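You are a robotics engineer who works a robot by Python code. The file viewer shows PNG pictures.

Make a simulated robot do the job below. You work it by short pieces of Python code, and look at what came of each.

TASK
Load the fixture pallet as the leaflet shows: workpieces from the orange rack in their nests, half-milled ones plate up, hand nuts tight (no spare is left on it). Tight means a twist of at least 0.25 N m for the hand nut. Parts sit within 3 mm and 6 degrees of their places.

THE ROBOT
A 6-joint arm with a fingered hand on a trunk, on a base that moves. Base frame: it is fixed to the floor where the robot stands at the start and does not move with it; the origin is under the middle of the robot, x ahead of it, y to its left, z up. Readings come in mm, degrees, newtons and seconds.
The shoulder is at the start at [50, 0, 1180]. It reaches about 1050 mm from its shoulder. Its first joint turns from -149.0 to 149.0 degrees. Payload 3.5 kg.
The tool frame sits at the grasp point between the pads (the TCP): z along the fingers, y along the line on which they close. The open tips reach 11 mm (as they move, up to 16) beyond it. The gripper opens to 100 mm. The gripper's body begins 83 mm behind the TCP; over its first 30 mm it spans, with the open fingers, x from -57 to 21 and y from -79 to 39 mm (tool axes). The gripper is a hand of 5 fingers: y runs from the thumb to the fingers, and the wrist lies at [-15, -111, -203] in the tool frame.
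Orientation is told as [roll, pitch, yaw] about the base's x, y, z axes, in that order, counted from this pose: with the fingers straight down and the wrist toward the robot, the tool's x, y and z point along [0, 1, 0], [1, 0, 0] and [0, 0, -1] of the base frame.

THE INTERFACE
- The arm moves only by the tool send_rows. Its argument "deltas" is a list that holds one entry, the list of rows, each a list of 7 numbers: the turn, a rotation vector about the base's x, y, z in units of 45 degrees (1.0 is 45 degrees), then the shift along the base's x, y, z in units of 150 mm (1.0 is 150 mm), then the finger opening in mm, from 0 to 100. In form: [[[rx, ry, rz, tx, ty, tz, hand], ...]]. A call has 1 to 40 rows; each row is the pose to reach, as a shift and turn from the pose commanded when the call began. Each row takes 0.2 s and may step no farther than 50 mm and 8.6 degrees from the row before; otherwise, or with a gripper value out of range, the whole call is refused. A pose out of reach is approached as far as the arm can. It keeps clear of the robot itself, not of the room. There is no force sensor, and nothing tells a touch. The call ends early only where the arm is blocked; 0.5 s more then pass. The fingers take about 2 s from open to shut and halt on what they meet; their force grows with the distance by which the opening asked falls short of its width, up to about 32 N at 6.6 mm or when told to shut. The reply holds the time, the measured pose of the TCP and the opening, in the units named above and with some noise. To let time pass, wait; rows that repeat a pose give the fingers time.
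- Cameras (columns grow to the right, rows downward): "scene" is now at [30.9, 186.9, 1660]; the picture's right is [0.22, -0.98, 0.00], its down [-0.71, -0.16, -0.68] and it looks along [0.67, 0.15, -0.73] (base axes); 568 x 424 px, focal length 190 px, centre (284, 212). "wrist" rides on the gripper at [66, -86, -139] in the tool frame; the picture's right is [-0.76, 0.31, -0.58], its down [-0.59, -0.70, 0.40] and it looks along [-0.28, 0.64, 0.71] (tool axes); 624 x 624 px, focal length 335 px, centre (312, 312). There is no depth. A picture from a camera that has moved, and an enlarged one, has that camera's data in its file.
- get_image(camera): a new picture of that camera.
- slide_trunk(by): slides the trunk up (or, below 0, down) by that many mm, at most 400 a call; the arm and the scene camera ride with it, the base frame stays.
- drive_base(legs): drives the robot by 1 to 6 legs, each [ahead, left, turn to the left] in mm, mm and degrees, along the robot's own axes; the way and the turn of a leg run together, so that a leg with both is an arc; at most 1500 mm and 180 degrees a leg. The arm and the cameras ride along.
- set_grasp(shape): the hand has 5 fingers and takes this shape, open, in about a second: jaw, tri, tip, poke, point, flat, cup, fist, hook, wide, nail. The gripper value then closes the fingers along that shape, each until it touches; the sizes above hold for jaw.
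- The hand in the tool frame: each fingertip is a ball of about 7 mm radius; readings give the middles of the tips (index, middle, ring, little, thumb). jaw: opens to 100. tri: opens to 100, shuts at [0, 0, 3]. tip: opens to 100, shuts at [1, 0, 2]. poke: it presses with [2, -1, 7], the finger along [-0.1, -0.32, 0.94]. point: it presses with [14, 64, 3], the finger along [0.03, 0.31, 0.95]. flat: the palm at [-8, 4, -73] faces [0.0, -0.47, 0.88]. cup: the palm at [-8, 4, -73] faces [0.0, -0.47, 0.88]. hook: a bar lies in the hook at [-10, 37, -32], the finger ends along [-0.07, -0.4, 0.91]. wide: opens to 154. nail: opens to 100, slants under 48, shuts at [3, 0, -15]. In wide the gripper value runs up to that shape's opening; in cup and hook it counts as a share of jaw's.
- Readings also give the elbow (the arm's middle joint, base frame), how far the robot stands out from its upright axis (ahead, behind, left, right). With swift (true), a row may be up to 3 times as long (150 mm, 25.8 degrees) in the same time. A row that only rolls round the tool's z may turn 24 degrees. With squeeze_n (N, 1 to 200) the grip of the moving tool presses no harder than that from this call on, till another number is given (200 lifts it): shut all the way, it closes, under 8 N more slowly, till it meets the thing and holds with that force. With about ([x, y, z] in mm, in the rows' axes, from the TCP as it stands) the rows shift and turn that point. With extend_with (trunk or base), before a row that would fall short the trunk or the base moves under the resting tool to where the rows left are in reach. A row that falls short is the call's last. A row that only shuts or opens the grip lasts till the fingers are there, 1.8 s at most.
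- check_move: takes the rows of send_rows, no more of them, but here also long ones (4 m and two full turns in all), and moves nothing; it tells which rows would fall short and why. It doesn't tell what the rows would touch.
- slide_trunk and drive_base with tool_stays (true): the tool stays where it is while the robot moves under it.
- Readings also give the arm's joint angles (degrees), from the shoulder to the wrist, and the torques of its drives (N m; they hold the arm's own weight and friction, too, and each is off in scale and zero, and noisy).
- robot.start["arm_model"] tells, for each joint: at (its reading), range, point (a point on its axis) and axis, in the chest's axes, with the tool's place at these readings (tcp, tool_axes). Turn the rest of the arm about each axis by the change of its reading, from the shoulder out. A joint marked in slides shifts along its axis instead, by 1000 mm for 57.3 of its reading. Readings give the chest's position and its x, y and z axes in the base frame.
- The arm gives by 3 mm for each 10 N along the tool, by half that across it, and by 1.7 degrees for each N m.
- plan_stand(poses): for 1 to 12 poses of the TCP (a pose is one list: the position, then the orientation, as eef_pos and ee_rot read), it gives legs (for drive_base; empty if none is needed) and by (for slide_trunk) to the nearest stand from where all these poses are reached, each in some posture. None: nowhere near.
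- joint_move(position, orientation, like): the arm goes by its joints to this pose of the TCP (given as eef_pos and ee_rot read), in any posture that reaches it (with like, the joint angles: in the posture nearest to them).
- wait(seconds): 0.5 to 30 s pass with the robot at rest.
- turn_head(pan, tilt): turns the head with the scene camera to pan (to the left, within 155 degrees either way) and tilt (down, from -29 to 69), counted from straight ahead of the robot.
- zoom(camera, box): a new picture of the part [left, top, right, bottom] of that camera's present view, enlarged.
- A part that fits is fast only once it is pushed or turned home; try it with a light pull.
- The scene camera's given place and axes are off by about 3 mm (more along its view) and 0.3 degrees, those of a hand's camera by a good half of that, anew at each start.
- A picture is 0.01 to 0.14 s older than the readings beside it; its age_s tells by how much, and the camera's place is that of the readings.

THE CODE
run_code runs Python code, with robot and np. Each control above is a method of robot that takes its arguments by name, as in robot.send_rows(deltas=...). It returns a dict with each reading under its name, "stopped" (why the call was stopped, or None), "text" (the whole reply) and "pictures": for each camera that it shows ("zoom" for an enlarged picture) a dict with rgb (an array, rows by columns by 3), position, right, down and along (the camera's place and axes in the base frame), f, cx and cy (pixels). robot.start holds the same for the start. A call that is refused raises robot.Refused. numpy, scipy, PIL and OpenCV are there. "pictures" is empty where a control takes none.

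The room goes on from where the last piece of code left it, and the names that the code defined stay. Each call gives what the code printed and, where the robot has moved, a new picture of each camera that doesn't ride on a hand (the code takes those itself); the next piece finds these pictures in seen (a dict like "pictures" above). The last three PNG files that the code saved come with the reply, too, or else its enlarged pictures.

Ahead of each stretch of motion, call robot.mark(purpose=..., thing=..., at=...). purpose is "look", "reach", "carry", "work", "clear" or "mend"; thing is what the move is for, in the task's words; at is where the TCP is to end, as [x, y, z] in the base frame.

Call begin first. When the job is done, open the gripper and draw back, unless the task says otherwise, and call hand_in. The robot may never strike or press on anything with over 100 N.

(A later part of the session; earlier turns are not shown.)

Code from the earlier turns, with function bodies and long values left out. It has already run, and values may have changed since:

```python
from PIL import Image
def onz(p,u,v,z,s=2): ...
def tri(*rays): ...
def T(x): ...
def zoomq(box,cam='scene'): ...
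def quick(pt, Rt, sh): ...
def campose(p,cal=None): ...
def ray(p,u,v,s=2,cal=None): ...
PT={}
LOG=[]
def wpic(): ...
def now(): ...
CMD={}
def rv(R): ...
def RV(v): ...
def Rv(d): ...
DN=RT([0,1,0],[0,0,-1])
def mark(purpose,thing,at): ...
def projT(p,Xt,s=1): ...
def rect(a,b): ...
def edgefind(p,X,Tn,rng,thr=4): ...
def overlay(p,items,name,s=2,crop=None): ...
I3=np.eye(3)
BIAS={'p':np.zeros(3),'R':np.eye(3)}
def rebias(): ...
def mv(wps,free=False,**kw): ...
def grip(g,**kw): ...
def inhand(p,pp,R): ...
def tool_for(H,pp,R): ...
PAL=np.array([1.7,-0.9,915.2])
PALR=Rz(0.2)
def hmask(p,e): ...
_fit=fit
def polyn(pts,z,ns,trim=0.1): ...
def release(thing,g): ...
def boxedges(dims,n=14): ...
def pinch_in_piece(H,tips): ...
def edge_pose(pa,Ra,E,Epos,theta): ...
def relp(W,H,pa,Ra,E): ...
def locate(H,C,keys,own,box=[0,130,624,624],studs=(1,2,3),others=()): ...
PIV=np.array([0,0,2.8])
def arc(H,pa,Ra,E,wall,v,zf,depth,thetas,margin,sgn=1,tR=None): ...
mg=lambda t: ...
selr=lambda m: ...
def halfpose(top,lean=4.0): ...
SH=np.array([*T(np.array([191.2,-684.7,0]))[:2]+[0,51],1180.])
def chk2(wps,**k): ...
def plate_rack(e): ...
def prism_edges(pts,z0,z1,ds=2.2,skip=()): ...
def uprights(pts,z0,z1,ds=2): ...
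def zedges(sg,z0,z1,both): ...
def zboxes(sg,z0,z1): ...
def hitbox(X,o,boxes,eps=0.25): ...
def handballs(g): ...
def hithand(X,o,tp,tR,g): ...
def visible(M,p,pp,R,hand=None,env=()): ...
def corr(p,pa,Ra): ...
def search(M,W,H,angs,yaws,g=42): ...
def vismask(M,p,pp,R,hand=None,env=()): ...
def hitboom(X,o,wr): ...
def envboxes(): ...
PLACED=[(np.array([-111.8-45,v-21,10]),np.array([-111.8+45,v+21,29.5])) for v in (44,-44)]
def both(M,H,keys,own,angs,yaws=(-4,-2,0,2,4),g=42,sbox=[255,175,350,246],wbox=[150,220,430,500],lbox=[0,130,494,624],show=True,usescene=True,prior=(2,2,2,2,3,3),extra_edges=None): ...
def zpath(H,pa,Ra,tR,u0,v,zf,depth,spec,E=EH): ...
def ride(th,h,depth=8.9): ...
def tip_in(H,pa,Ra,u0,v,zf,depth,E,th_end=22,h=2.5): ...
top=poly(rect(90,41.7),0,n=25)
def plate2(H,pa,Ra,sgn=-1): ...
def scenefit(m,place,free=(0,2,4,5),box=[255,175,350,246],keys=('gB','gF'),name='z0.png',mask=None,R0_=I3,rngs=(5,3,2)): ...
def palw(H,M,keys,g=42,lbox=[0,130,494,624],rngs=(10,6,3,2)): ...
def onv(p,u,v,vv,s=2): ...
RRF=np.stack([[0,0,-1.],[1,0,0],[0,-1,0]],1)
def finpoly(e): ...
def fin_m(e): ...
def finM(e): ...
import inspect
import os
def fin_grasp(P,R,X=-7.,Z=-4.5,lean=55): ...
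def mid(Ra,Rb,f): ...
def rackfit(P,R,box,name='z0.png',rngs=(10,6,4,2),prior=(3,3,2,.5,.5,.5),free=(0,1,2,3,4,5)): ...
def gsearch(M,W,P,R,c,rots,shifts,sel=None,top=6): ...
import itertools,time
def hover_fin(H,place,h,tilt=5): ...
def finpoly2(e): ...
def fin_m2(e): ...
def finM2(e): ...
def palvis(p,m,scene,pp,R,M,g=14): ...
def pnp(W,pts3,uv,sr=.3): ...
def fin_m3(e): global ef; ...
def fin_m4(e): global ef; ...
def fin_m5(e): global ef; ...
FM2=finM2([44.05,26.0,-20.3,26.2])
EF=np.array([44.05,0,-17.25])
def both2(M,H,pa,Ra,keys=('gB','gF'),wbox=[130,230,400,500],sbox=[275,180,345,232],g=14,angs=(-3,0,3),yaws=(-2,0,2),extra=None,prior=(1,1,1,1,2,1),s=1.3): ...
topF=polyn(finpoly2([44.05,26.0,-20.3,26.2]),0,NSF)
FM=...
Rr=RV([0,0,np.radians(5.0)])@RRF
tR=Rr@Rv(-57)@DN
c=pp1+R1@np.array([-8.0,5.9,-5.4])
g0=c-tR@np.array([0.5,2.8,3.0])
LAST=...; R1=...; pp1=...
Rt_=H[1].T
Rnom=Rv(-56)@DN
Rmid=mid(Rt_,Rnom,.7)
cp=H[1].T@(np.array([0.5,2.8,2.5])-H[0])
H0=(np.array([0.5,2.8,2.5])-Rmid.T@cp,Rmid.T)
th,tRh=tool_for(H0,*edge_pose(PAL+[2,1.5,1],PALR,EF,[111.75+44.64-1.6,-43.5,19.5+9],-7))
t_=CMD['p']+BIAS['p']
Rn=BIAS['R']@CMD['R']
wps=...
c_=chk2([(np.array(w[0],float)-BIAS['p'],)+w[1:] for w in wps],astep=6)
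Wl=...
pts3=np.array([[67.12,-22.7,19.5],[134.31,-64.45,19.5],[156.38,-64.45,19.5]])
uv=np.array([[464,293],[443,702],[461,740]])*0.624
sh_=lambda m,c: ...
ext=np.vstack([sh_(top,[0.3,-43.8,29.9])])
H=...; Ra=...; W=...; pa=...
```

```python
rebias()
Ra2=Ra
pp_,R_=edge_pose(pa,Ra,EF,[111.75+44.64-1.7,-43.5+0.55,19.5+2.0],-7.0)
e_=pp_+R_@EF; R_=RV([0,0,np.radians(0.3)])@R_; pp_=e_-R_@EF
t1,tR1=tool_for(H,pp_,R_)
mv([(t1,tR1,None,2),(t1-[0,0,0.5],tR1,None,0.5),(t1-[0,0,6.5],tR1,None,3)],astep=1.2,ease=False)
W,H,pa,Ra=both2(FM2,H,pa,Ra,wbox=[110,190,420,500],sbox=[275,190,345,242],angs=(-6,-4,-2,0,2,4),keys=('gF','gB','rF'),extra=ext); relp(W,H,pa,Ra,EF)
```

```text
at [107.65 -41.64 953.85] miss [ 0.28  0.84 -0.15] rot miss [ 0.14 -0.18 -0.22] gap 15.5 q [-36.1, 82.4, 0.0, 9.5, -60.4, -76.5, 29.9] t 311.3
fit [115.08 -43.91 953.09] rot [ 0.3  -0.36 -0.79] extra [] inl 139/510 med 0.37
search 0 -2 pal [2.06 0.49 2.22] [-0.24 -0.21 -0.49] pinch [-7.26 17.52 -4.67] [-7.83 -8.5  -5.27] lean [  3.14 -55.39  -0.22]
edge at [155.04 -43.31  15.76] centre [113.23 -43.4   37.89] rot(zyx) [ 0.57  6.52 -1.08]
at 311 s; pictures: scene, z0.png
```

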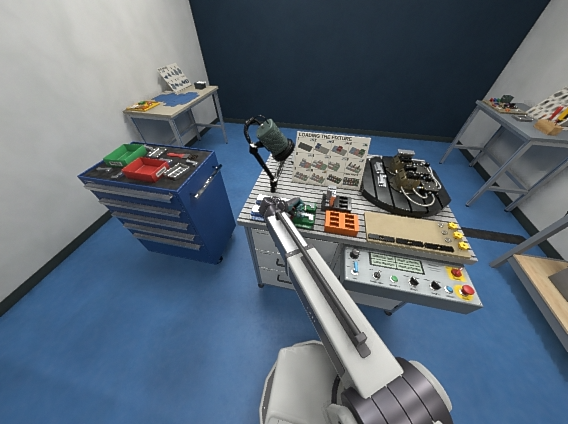

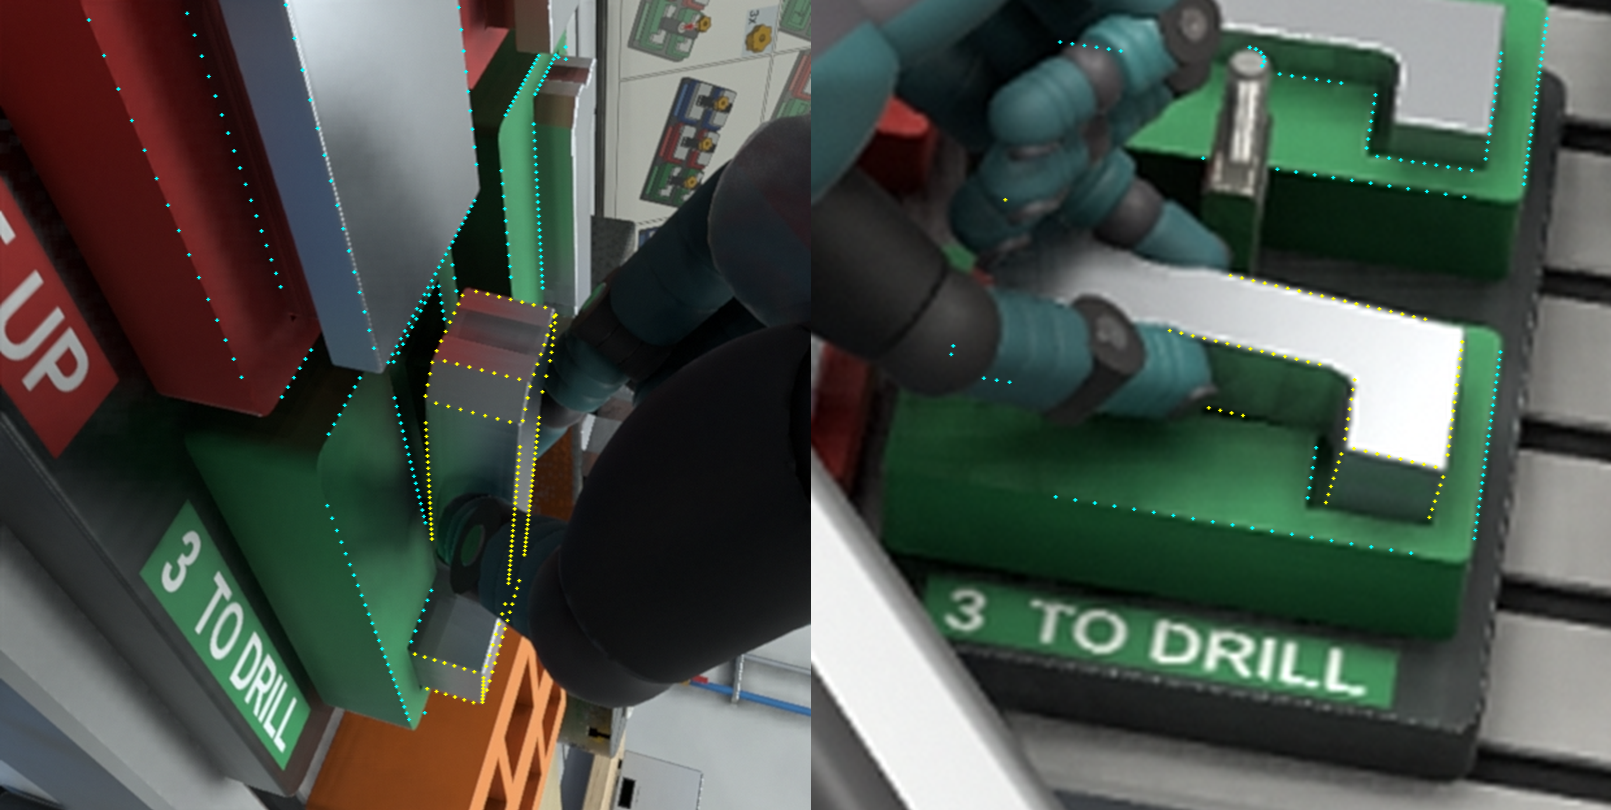

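```python
rebias(); t_,tR_=now(); c0=t_+tR_@PIV
def at_pinch(d,ang):
    R_=Rv(ang)@tR_; return (c0+np.array(d)-R_@PIV,R_,None,2.5)
mv([at_pinch([0.5,0,-3],0),at_pinch([0.3,0,-5.3],4),at_pinch([-0.2,0,-7.5],8)],astep=3,ease=False)
W,H,pa,Ra=both2(FM2,H,pa,Ra,wbox=[110,190,420,500],sbox=[275,190,345,242],angs=np.arange(-16,17,2),keys=('gF','gB','rF'),extra=ext); relp(W,H,pa,Ra,EF); print(LAST['joint torques'],LOG[-2][0]['joint torques'])
```

```text
at [106.97 -42.77 947.88] miss [-0.76 -1.13  1.25] rot miss [-0.26 -0.17  0.36] gap 15.0 q [-34.6, 83.4, 0.0, 8.7, -54.6, -72.5, 31.3] t 312.4
fit [114.78 -44.11 949.  ] rot [-0.89 -1.22  0.97] extra [] inl 122/510 med 0.28
search -8 0 pal [ 1.08 -0.31  1.53] [-0.35  0.01 -0.48] pinch [-6.94 17.57 -5.19] [-6.54 -6.53 -5.93] lean [  3.71 -46.2   -1.25]
edge at [155.33 -43.04  12.84] centre [112.92 -43.6   33.8 ] rot(zyx) [ 1.57  4.93 -1.98]
[0.42, 14.55, 1.8, -3.0, 0.01, -0.36, 0.19] [-0.02, 18.46, 1.48, -3.61, -1.13, -0.2, 0.11]
at 312 s; pictures: scene, z0.png
```

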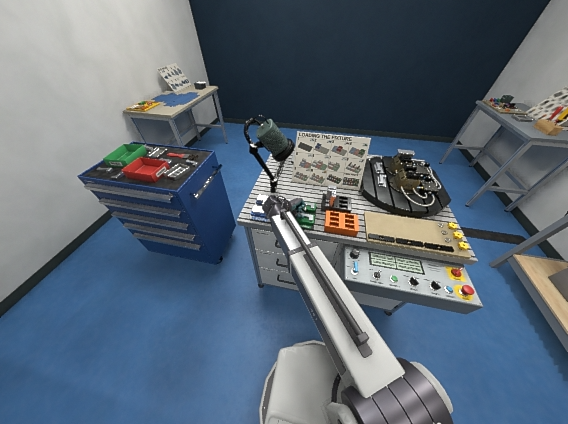

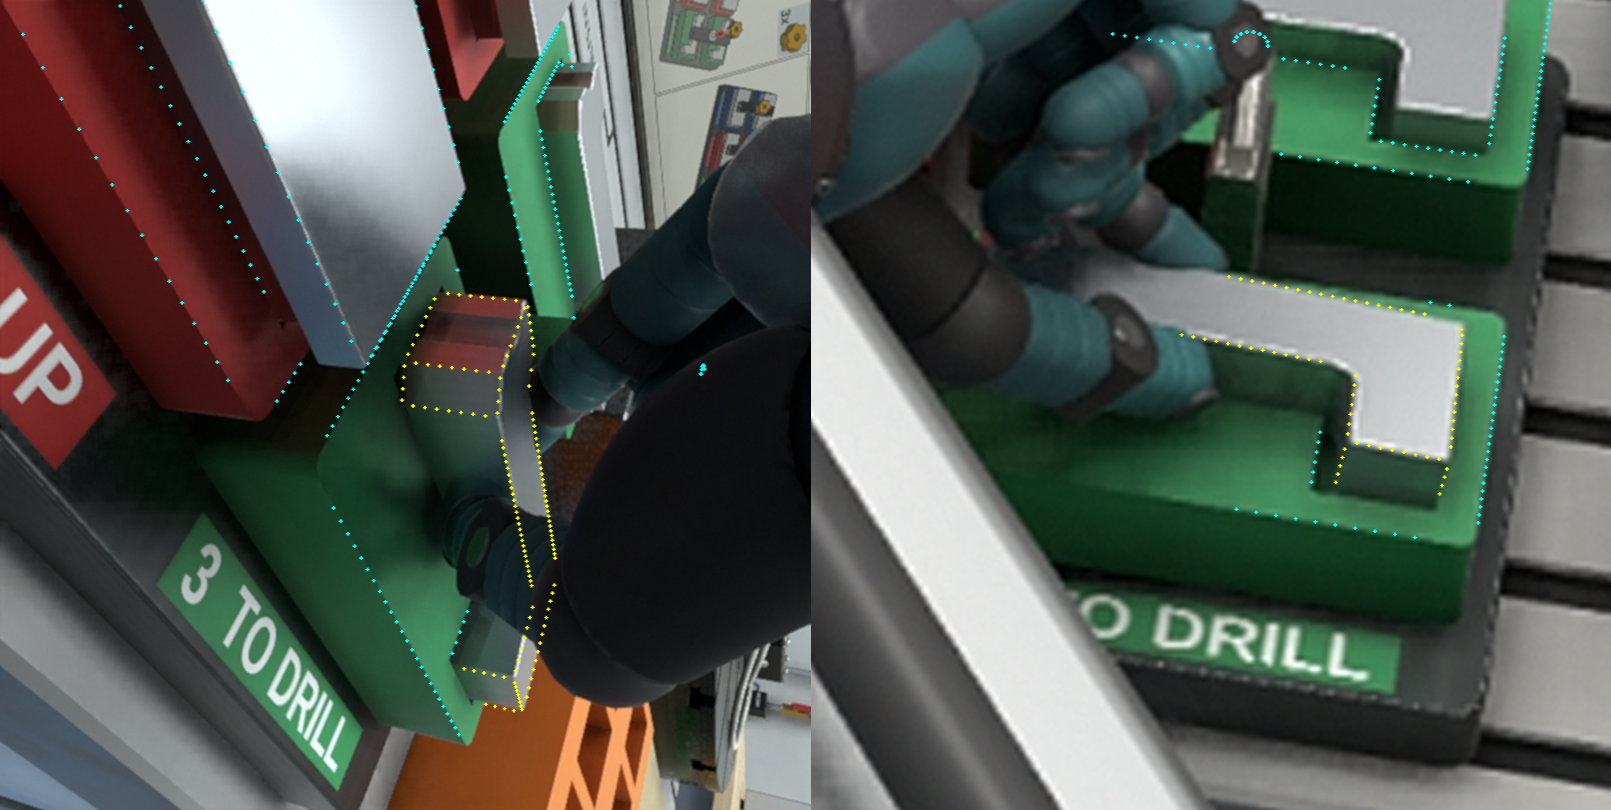

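```python
A_=zoomq([226,280,330,384],'wrist'); a=np.array(Image.fromarray(A_['rgb']).resize((1000,1000),Image.LANCZOS)); a=(255*np.clip(a/170.,0,1)**0.6).astype(np.uint8)
Image.fromarray(a).save('a.png')
```

```text
at 312 s; pictures: a.png
```

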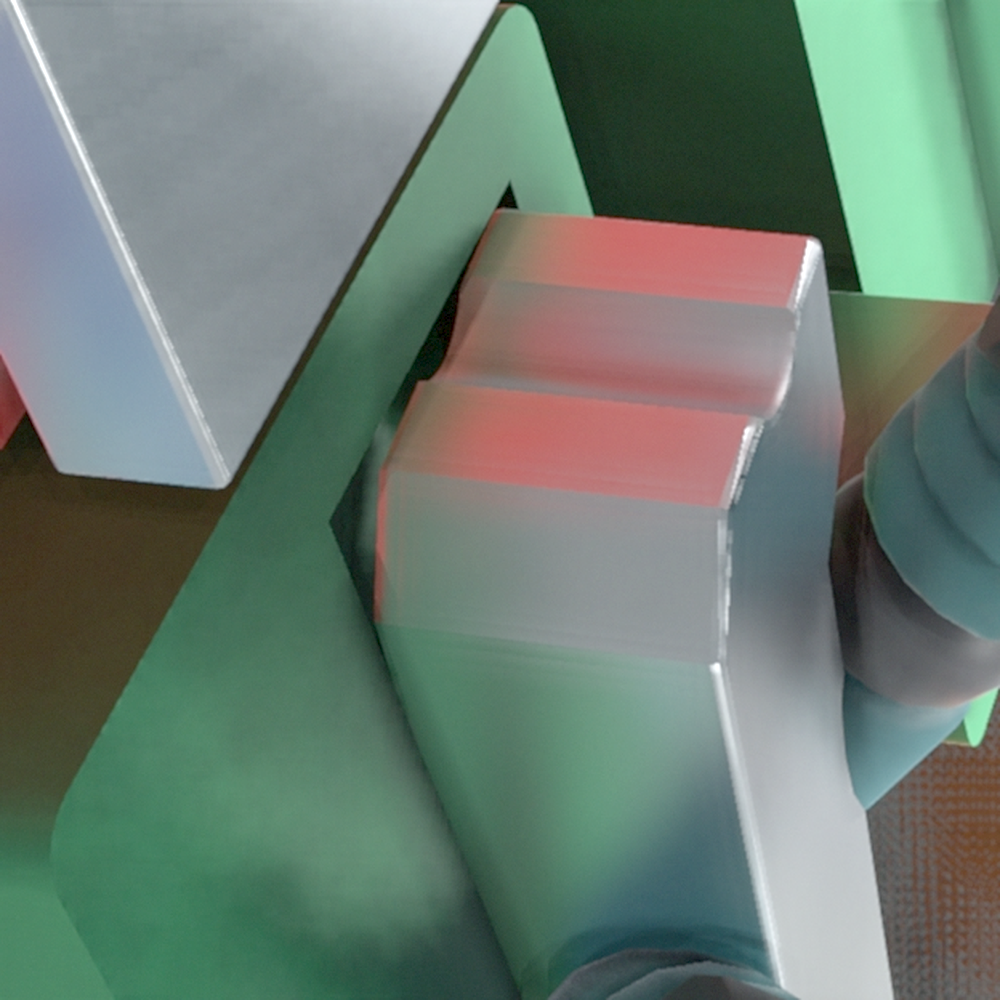

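```python
rebias(); t_,tR_=now()
mv([(t_+[1.0,0.2,0],None,None,1)],ease=False)
p_=release('finished workpiece',27)
A_=zoomq([200,270,356,426],'wrist'); a=np.array(Image.fromarray(A_['rgb']).resize((900,900),Image.LANCZOS)); a=(255*np.clip(a/170.,0,1)**0.6).astype(np.uint8)
S=zoomq([286,200,326,230]); b=np.array(Image.fromarray(S['rgb']).resize((1200,900),Image.LANCZOS))
Image.fromarray(np.hstack([a,b[:,100:900]])).save('a.png')
```

```text
at [107.   -42.59 947.86] miss [-0.96 -0.01 -0.02] rot miss [ 0.03  0.15 -0.05] gap 15.0 q [-34.5, 83.5, 0.0, 8.7, -54.5, -72.4, 31.4] t 312.9
grip gap 29.2 tips [[1.7, 18.6, 3.0], [-7.6, -15.5, -50.1], [-23.2, -18.3, -54.4], [-31.6, -17.2, -61.7], [-2.0, -15.8, 0.7]] at [108.35 -42.08 947.68] t 314.4
at 314 s; pictures: scene, a.png
```

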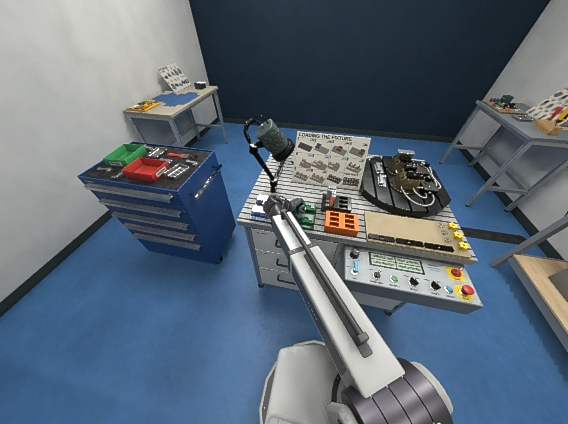

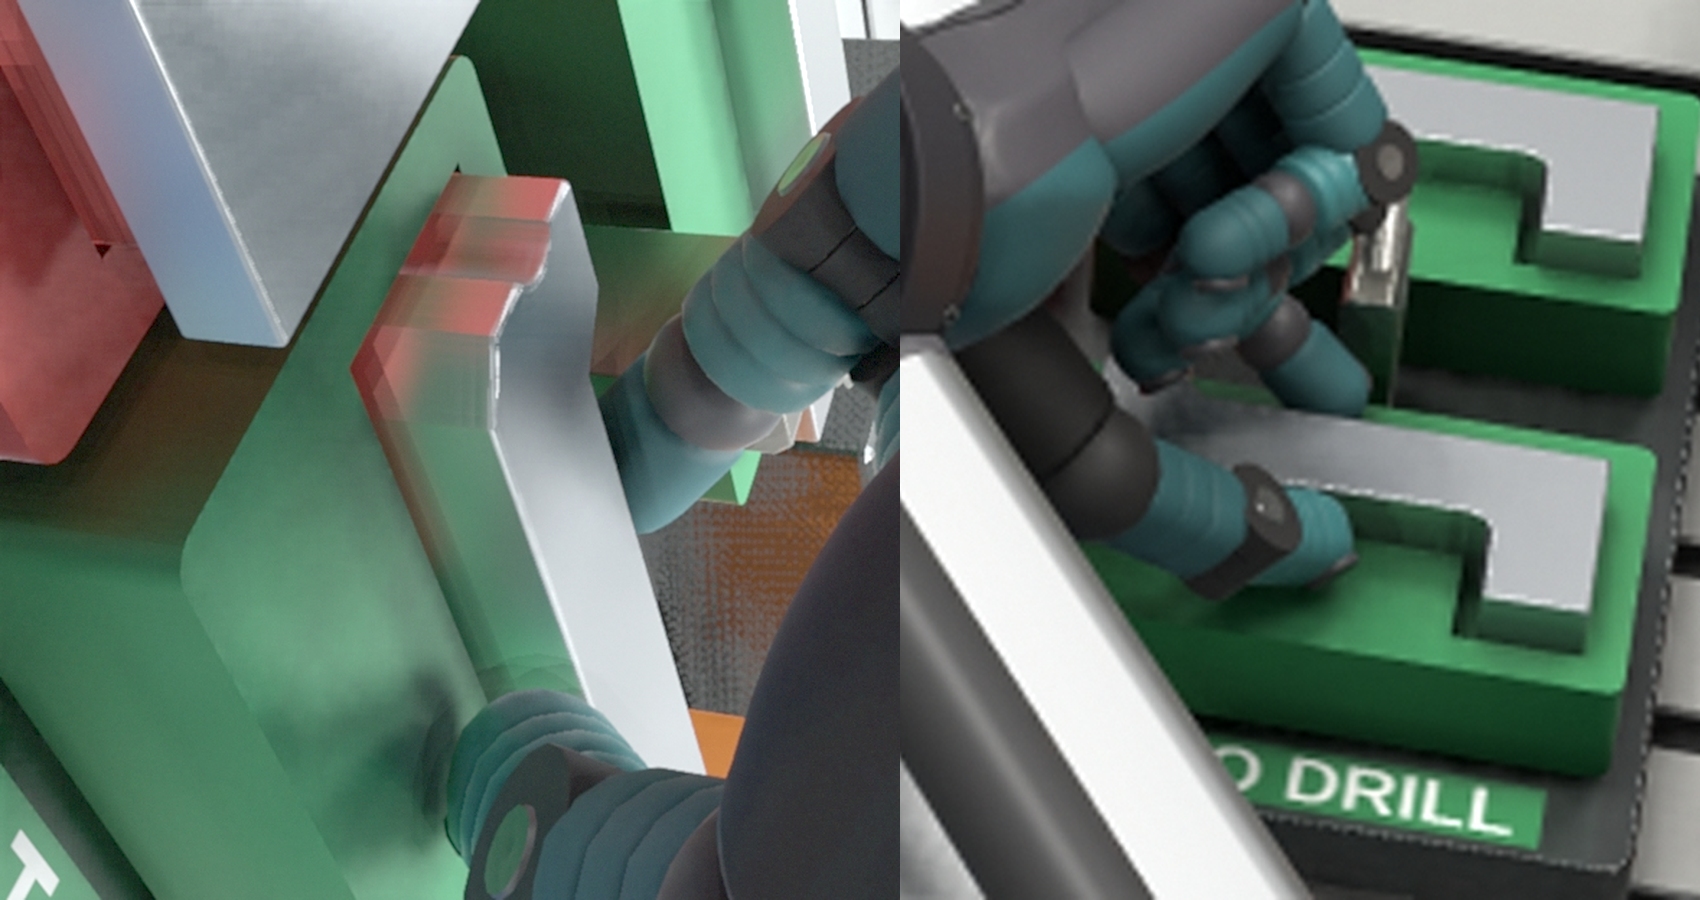

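```python
Rn=BIAS['R']@CMD['R']
PLACED.append((np.array([67,-46,10]),np.array([156,-29.3,29.2])))
C1=np.array([488.5,-82,923.5])
pre=np.array([488.5,-84,972])
wps=[(p_+[-2,-0.5,20],None,None,15),(p_+[-1,-3,68],None,34),([290,-58,1020],mid(Rn,DN,.6),45),(pre+[-25,3,20],DN,50),(pre,DN,50,25)]
c_=chk2([(np.array(w[0],float)-BIAS['p'],)+w[1:] for w in wps]); print(c_)
if 'every' in c_[1]:
    mv(wps[:2],ease=False)
    mark('reach','clamp bar',C1-[0,0,1])
    mv(wps[2:])
    LAST=robot.set_grasp(shape='tri'); CMD['g']=100.
    print(scenefit(topF,[111.75,-43.5,29.45],name='z1.png',keys=('gB','rF','rB')))
    W=wpic(); Image.fromarray(W['rgb']).resize((1000,1000),Image.LANCZOS).save('a.png')
```

```text
(14, 'every row is in reach')
at [ 106.67  -44.71 1014.73] miss [-0.3   0.86 -1.15] rot miss [0.04 0.5  0.03] gap 30.0 q [-34.6, 89.5, 0.0, 8.3, -52.9, -76.0, 26.4] t 315.5
at [487.22 -83.13 972.82] miss [-1.28  0.87  0.82] rot miss [-0.1   0.2  -0.06] gap 52.1 q [18.1, 89.4, 0.0, 1.8, 13.6, -54.6, -22.6] t 319.0
off [ 0.67 -0.   -1.24] rot [-0.   -0.47 -0.73]
[ 0.67 -0.   -1.24]
at 320 s; pictures: scene, z1.png, a.png
```

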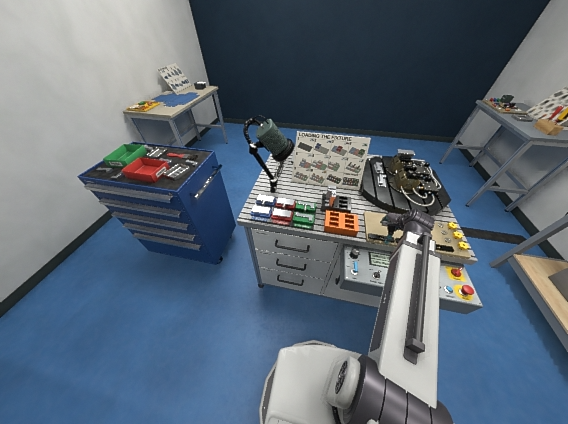

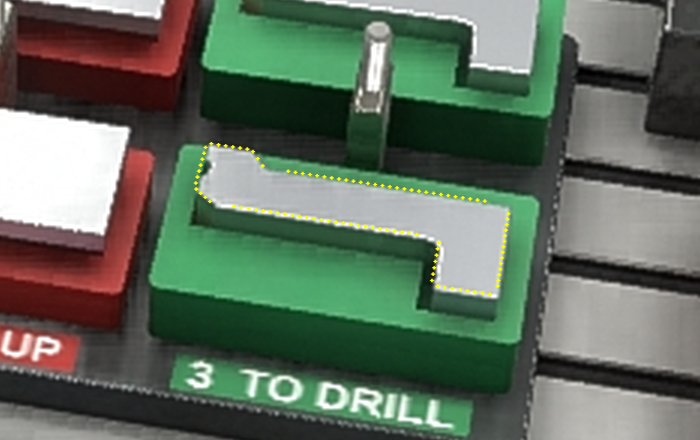

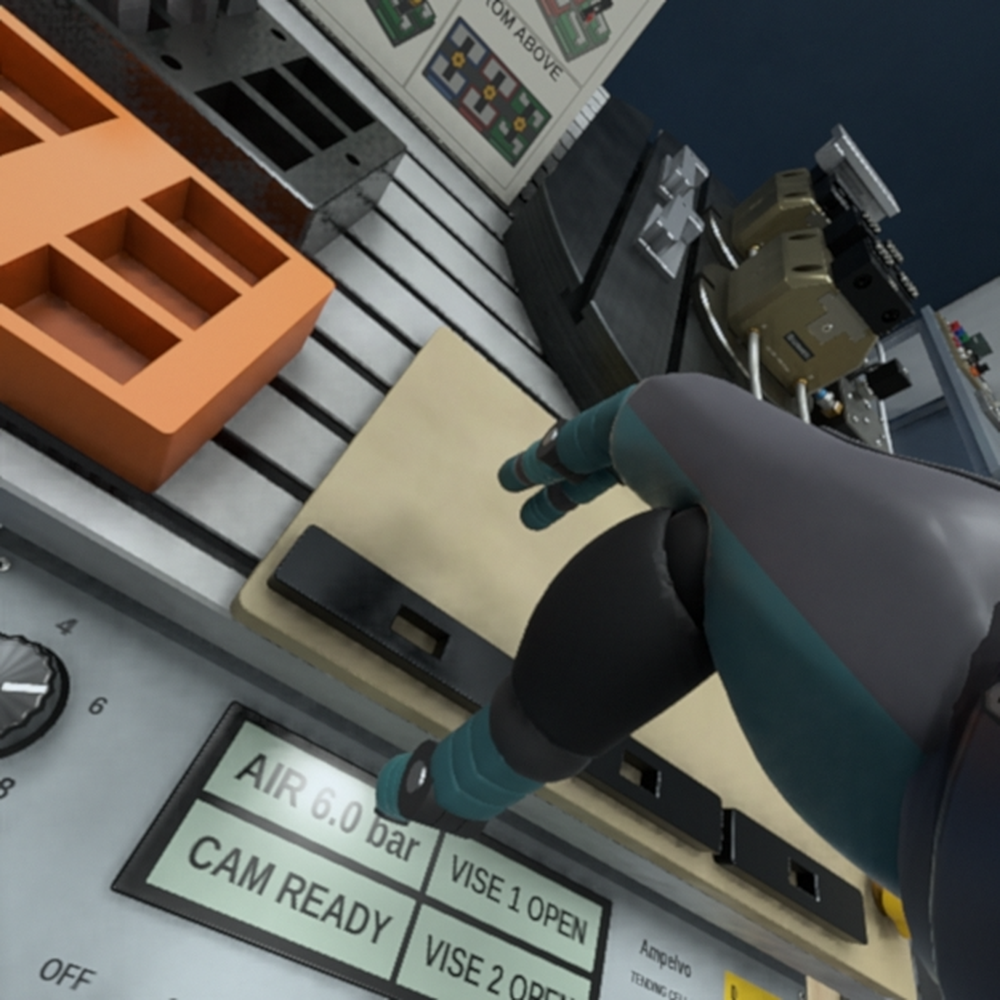

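```python
Wz=zoomq([150,290,350,490],'wrist'); a=np.array(Image.fromarray(Wz['rgb']).resize((1000,1000),Image.LANCZOS)); Image.fromarray((255*(a/255.)**0.6).astype(np.uint8)).save('a.png')
S=zoomq([358,212,418,257]); Image.fromarray(S['rgb']).resize((1136,848),Image.LANCZOS).save('z1.png')
print({k:T(v).round(1) for k,v in PT.items() if k[0] in 'cwn' or 'tray' in k})
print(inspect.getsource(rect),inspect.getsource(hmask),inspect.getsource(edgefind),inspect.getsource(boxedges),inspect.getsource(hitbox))
```

```text
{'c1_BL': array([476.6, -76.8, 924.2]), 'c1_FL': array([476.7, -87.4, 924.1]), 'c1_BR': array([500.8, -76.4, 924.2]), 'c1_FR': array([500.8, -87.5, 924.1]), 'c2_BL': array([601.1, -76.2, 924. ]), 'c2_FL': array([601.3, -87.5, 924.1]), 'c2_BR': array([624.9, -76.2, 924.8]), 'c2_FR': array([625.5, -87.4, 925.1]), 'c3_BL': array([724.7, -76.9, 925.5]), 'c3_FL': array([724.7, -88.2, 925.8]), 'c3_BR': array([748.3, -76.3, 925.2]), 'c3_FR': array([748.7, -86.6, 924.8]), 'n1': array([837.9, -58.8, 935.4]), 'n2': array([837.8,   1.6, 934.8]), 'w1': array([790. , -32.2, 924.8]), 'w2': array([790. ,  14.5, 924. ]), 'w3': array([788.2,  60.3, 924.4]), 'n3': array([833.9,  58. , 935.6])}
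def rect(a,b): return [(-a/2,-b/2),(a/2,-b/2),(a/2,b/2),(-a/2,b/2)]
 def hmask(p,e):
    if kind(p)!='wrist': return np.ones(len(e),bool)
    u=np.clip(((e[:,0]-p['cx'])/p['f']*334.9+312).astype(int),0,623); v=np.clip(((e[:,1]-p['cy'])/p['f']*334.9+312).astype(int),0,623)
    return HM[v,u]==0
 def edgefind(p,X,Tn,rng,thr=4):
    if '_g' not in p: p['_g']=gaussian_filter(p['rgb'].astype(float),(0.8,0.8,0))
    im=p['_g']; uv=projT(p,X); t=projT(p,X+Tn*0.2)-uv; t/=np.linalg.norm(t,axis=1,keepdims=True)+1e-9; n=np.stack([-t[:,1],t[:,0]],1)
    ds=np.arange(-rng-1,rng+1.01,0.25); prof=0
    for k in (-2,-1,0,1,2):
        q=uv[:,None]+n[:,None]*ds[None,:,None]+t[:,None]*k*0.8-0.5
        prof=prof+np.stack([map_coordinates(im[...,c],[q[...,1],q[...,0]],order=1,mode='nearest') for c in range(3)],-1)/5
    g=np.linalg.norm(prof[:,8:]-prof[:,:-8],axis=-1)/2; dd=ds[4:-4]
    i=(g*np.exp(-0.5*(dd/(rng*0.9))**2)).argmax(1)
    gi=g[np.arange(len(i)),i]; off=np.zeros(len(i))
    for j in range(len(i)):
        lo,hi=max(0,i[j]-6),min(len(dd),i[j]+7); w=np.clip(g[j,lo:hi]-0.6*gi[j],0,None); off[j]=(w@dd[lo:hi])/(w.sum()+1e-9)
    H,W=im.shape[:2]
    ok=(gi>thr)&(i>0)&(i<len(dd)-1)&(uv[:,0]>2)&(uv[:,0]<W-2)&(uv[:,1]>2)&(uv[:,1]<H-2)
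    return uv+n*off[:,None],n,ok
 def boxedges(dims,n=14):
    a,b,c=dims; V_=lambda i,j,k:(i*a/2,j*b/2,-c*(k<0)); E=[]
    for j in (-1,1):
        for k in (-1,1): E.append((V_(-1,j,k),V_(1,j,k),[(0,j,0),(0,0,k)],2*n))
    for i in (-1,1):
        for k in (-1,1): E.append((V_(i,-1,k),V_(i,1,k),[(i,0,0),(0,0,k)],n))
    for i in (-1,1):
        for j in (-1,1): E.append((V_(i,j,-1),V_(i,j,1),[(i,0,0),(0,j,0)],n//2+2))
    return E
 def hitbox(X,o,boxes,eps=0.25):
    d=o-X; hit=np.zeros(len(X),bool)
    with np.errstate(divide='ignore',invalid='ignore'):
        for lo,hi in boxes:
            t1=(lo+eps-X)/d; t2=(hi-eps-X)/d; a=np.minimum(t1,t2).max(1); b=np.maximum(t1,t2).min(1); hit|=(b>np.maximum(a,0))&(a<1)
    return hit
at 320 s; pictures: a.png, z1.png
```

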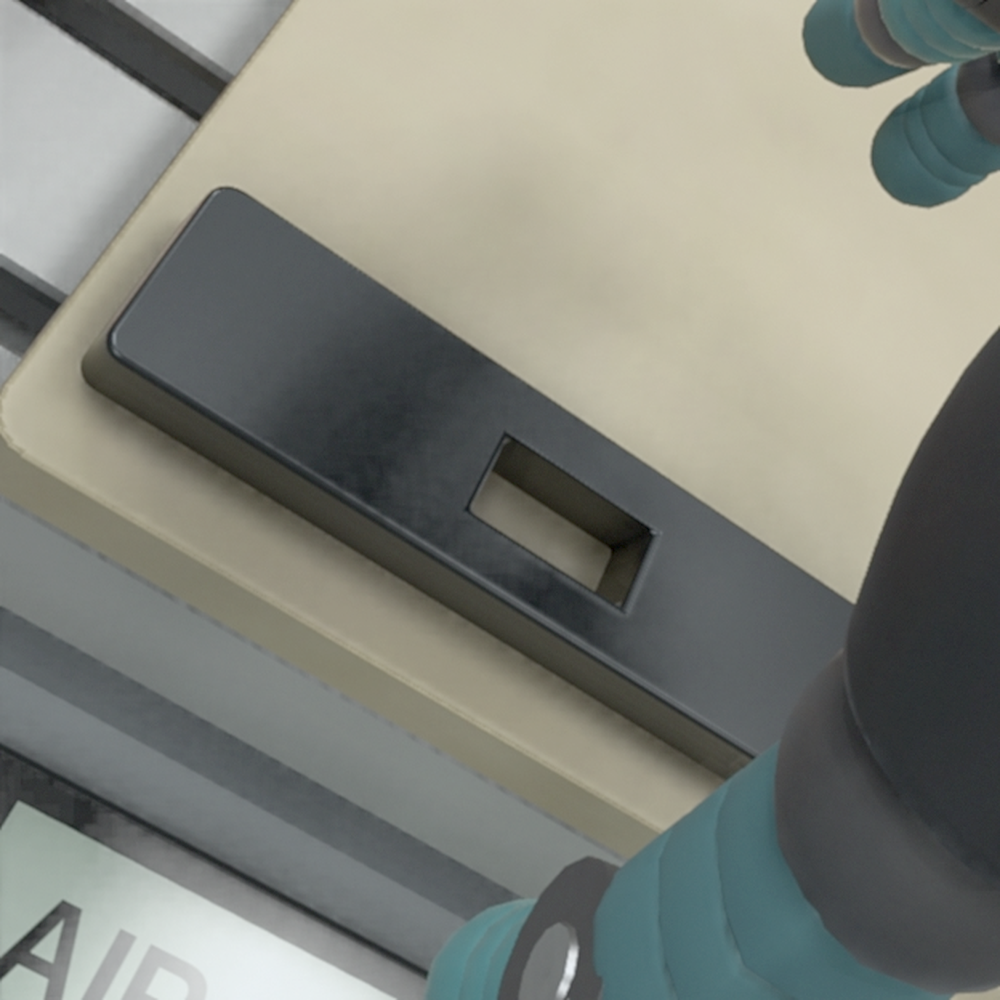

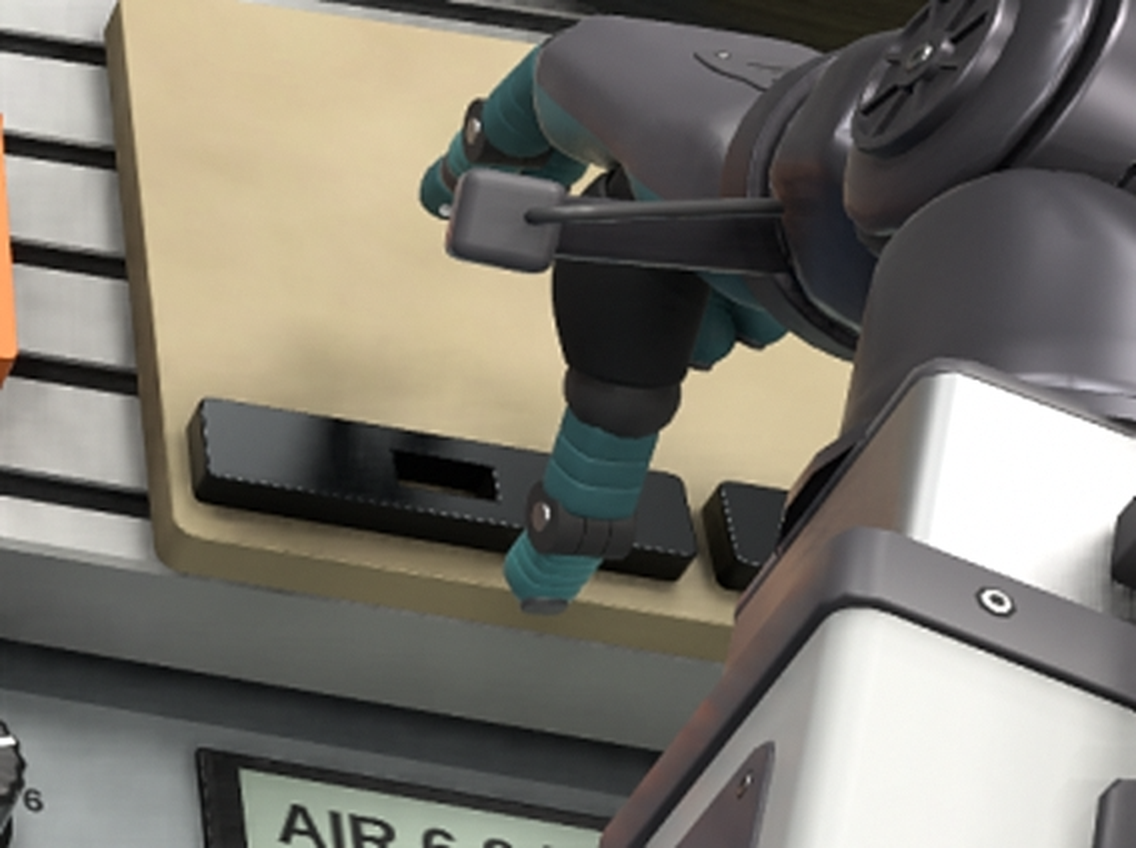

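```python
def cl_m(e):
    L,Wd,th,a,b=e
    return np.vstack([polyn(rect(L,Wd),0,[36,9,36,9],.07),polyn(rect(L,Wd),-th,[36,9,36,9],.07),polyn(rect(a,b),0,[10,6,10,6],.12),polyn(rect(a,b),-th,[10,6,10,6],.12)])
def clM(e):
    L,Wd,th,a,b=e; A=lambda *x:np.array(x,float)
    return {'m':cl_m(e),'b':[(A(-L/2,-Wd/2,-th),A(-a/2,Wd/2,0)),(A(a/2,-Wd/2,-th),A(L/2,Wd/2,0)),(A(-L/2,-Wd/2,-th),A(L/2,-b/2,0)),(A(-L/2,b/2,-th),A(L/2,Wd/2,0))]}
ec=np.array([116,24,11,24,11.]); CM=clM(ec)
# start from the slot corners
cs=np.array([[507,434],[657,531],[624,612],[467,509]])*0.624
for z in (923,924,925): print(z,[T(onz(Wz,*q,z)).round(1) for q in cs])
```

```text
923 [array([435.7, -68.3, 923. ]), array([446.4, -68.1, 923. ]), array([447.4, -73.9, 923. ]), array([436.3, -73.9, 923. ])]
924 [array([435.6, -68.9, 924. ]), array([446.3, -68.7, 924. ]), array([447.3, -74.4, 924. ]), array([436.2, -74.4, 924. ])]
925 [array([435.5, -69.4, 925. ]), array([446.2, -69.2, 925. ]), array([447.1, -74.9, 925. ]), array([436.1, -74.9, 925. ])]
at 320 s; pictures: none, as the robot has not moved
```

```python
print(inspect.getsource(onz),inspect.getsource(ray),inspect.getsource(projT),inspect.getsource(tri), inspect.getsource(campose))
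def onzT(p,uv,z):
    o=T(campose(p)[0]); d=(uv[0]-p['cx'])/p['f']*np.array(p['right'])+(uv[1]-p['cy'])/p['f']*np.array(p['down'])+np.array(p['along']); d=T(np.array(p['position'])+d)-o
    return o+d*(z-o[2])/d[2]
for z in (923,924,925): print(z,[onzT(Wz,q,z).round(1) for q in cs])
```

```text
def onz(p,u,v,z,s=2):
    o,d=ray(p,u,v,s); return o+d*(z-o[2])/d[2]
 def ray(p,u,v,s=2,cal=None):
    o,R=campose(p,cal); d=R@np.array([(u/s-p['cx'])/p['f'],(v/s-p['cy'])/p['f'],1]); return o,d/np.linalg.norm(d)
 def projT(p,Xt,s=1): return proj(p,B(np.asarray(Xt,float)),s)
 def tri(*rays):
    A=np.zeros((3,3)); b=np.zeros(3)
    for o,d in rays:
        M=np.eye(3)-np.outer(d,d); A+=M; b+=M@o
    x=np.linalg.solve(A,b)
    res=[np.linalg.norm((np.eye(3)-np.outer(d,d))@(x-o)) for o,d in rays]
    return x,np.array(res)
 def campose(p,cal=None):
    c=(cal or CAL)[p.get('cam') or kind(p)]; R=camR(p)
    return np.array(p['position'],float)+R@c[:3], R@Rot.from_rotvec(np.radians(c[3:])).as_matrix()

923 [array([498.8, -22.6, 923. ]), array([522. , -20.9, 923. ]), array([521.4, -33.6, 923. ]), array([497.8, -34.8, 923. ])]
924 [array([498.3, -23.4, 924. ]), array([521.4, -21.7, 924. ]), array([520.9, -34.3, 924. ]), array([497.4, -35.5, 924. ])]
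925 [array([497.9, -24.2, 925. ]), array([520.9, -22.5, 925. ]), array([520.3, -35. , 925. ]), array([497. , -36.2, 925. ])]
at 320 s; pictures: none, as the robot has not moved
```

```python
onzT=lambda p,uv,z:T(onz(p,uv[0],uv[1],z,1))
cc=np.array([onzT(Wz,q,923.5) for q in cs]); print(cc.round(1))
P0=cc.mean(0)
def clfit(pics,P0,R0,sel,ec=None,free=(0,1,2,5),rngs=(6,4,3,2),prior=(3,3,1,2,2,3),name='z0.png',thr=4):
    ms=[vismask(CM,p,P0,R0)&s(CM['m']) for p,s in zip(pics,sel)]
    mk=lambda p,e:ms[[q is p for q in pics].index(True)]
    pp,R,e=_fit(pics,cl_m if ec is not None else CM['m'],P0,R0,free=free,extra=ec,rngs=rngs,prior=prior,mask=mk,thr=thr)
    m=cl_m(e) if ec is not None else CM['m']; ims=[]
    for p,v in zip(pics,ms):
        q=dict(p); q['rgb']=(255*(p['rgb']/255.)**0.65).astype(np.uint8)
        s_=800/p['rgb'].shape[0]; overlay(q,[(m[v],pp,R)],'/tmp/_a.png',s=s_); ims.append(np.array(Image.open('/tmp/_a.png'))[:798,:900])
    os.remove('/tmp/_a.png'); Image.fromarray(np.hstack(ims)).save(name)
    return pp,R,e
pp,R,ec2=clfit([Wz,S],P0,I3,[lambda m:m[:,0]<32,lambda m:(m[:,0]<14)|(m[:,0]>46)],ec=ec)
```

```text
[[476.5 -74.  923.5]
 [500.5 -73.8 923.5]
 [500.7 -85.5 923.5]
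 [476.3 -85.2 923.5]]
fit [489.79 -77.76 919.95] rot [ 0.    0.   -0.11] extra [118.79  26.17  12.01  24.59  11.43] inl 233/488 med 0.45
at 320 s; pictures: z0.png
```

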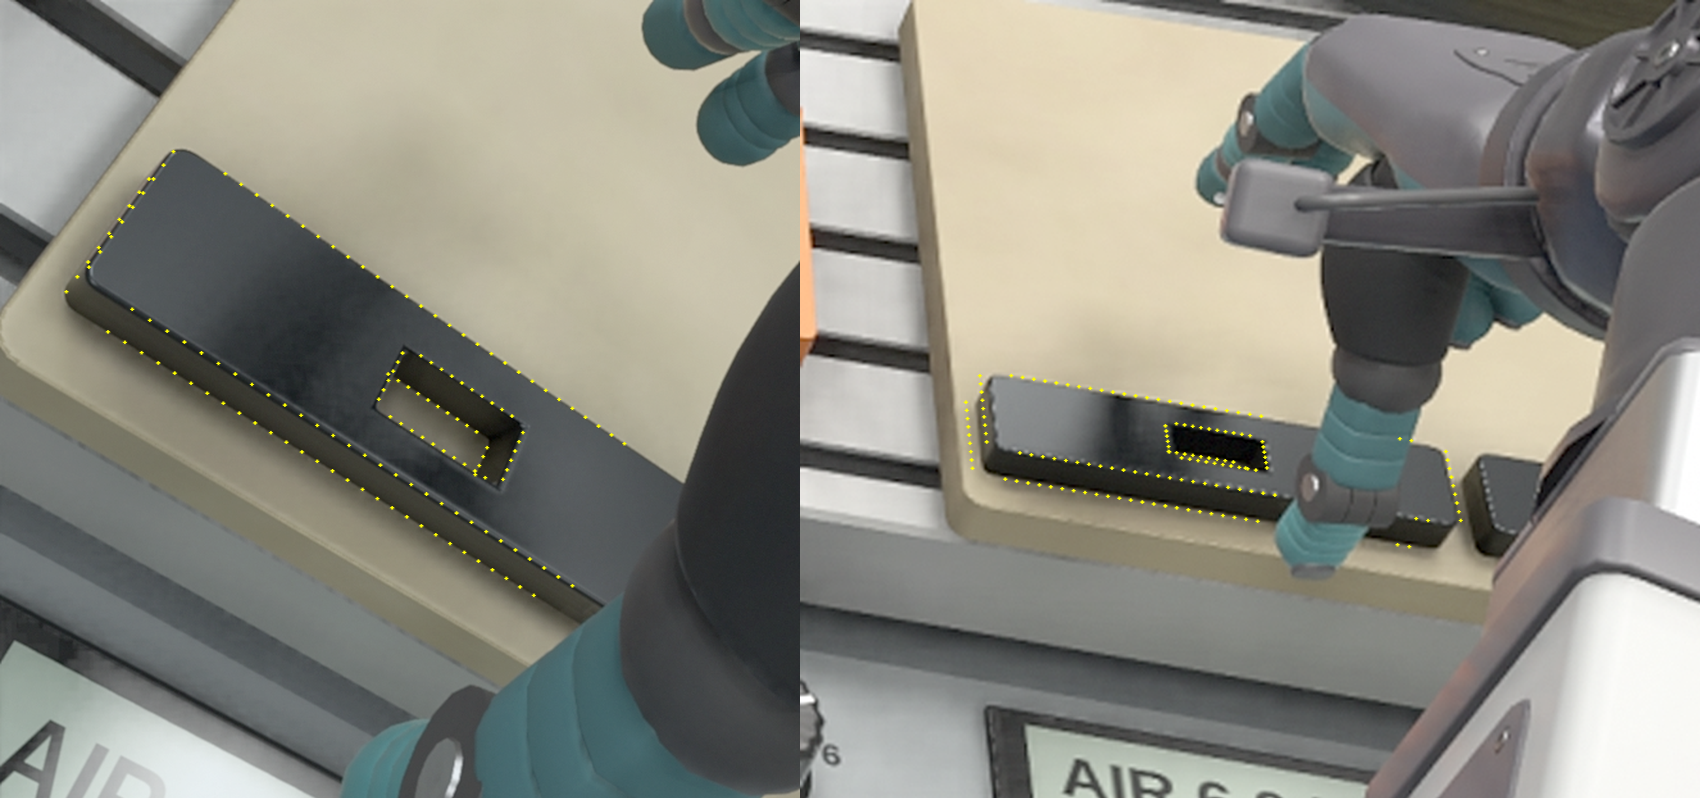

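```python
ps,Rs,es=clfit([S],np.array([489.3,-81,923.5]),I3,[lambda m:((m[:,0]<14)|(m[:,0]>46))&~((np.abs(m[:,0])<13)&(np.abs(m[:,1])<7)&(m[:,2]<-1))],ec=np.array([116,25,11.5,24,11]),free=(0,1,5),rngs=(4,3,2),name='z1.png')
pw,Rw,ew=clfit([Wz],P0,I3,[lambda m:m[:,0]<32],ec=np.array([116,25.5,11.5,24,11.2]),free=(0,1,5))
```

```text
fit [489.09 -81.12 923.5 ] rot [ 0.    0.   -0.29] extra [115.54  25.69  11.19  23.76  11.06] inl 120/244 med 0.15
fit [488.55 -79.37 923.5 ] rot [ 0.    0.   -0.16] extra [117.64  25.56  12.27  24.15  11.65] inl 120/244 med 0.20
at 320 s; pictures: z1.png, z0.png
```

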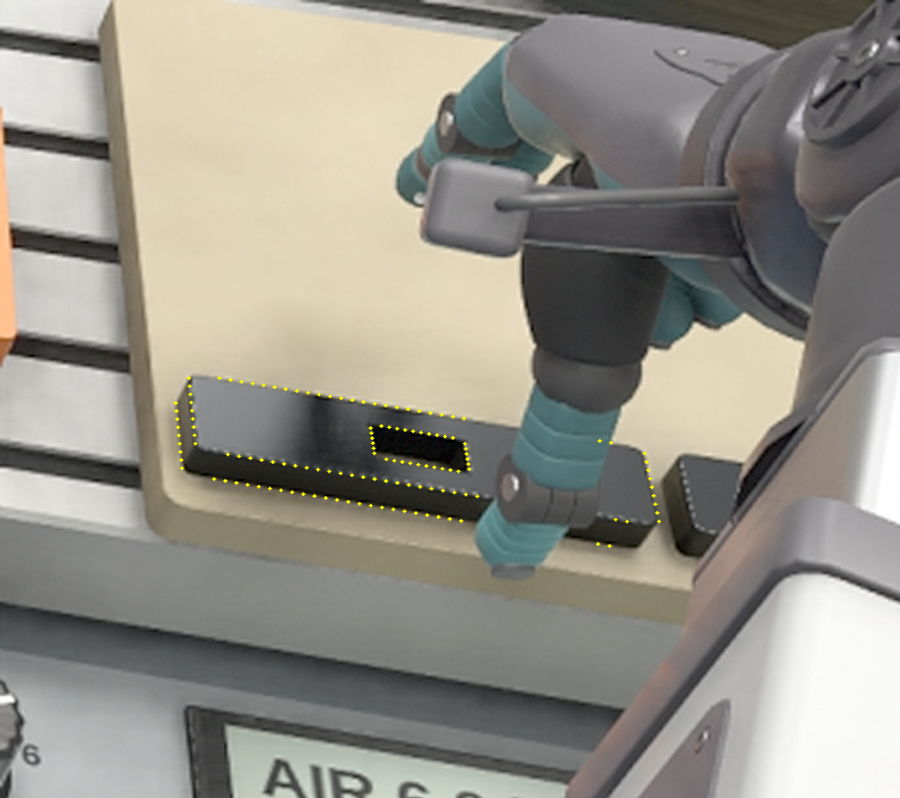

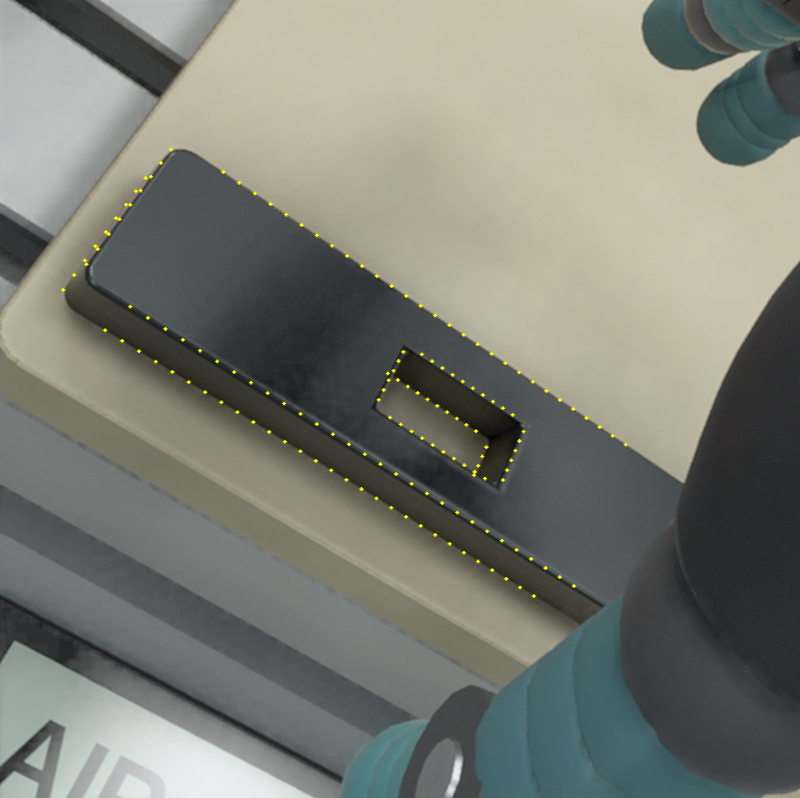

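```python
ec=np.array([115.6,25.4,12.0,23.8,11.3]); CM=clM(ec)
pw,Rw,_=clfit([Wz],P0,I3,[lambda m:m[:,0]<32],free=(0,1,2,5),prior=(5,5,5,1,1,2))
rebias(); tq0=LAST['joint torques']
g0=np.array([pw[0]+0.2,pw[1]-2,924.8]); Rg=RV([0,0,np.radians(-0.2)])@DN
mv([(g0+[0,0,14],Rg,46,7),(g0,Rg,42,5)])
print(tq0,LAST['joint torques'],LAST['fingertips'])
Wz=zoomq([150,250,400,500],'wrist')
pw2,Rw2,_=clfit([Wz],pw,Rw,[lambda m:m[:,0]<5],free=(0,1,2,5),prior=(3,3,3,1,1,2),rngs=(12,8,4,3,2))
H=inhand(Wz,pw2,Rw2); print([H[1].T@(np.array(q)-H[0]) for q in np.array(LAST['fingertips'])[[0,1,4]]])
```

```text
fit [487.95 -80.21 925.23] rot [ 0.    0.   -0.13] extra [] inl 124/244 med 0.15
at [489.66 -83.02 925.31] miss [ 1.51 -0.81  0.51] rot miss [0.44 0.05 0.06] gap 37.8 q [18.2, 84.1, 0.0, 1.9, 14.8, -49.0, -24.4] t 322.2
[0.27, 14.53, 1.78, 0.15, 0.31, 0.42, 0.04] [-0.63, 11.75, 1.91, 1.12, 0.31, 0.34, -0.04] [[8.2, 20.7, 3.3], [-9.0, 19.4, 1.3], [-23.1, -17.1, -44.3], [-33.6, -17.3, -52.1], [1.3, -23.1, 0.8]]
fit [489.29 -81.32 924.07] rot [ 0.    0.   -0.31] extra [] inl 89/244 med 0.36
[array([-7.93, 18.98, -1.9 ]), array([ 9.28, 17.76,  0.08]), array([ -0.8 , -24.8 ,   0.26])]
at 322 s; pictures: scene, z0.png
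```

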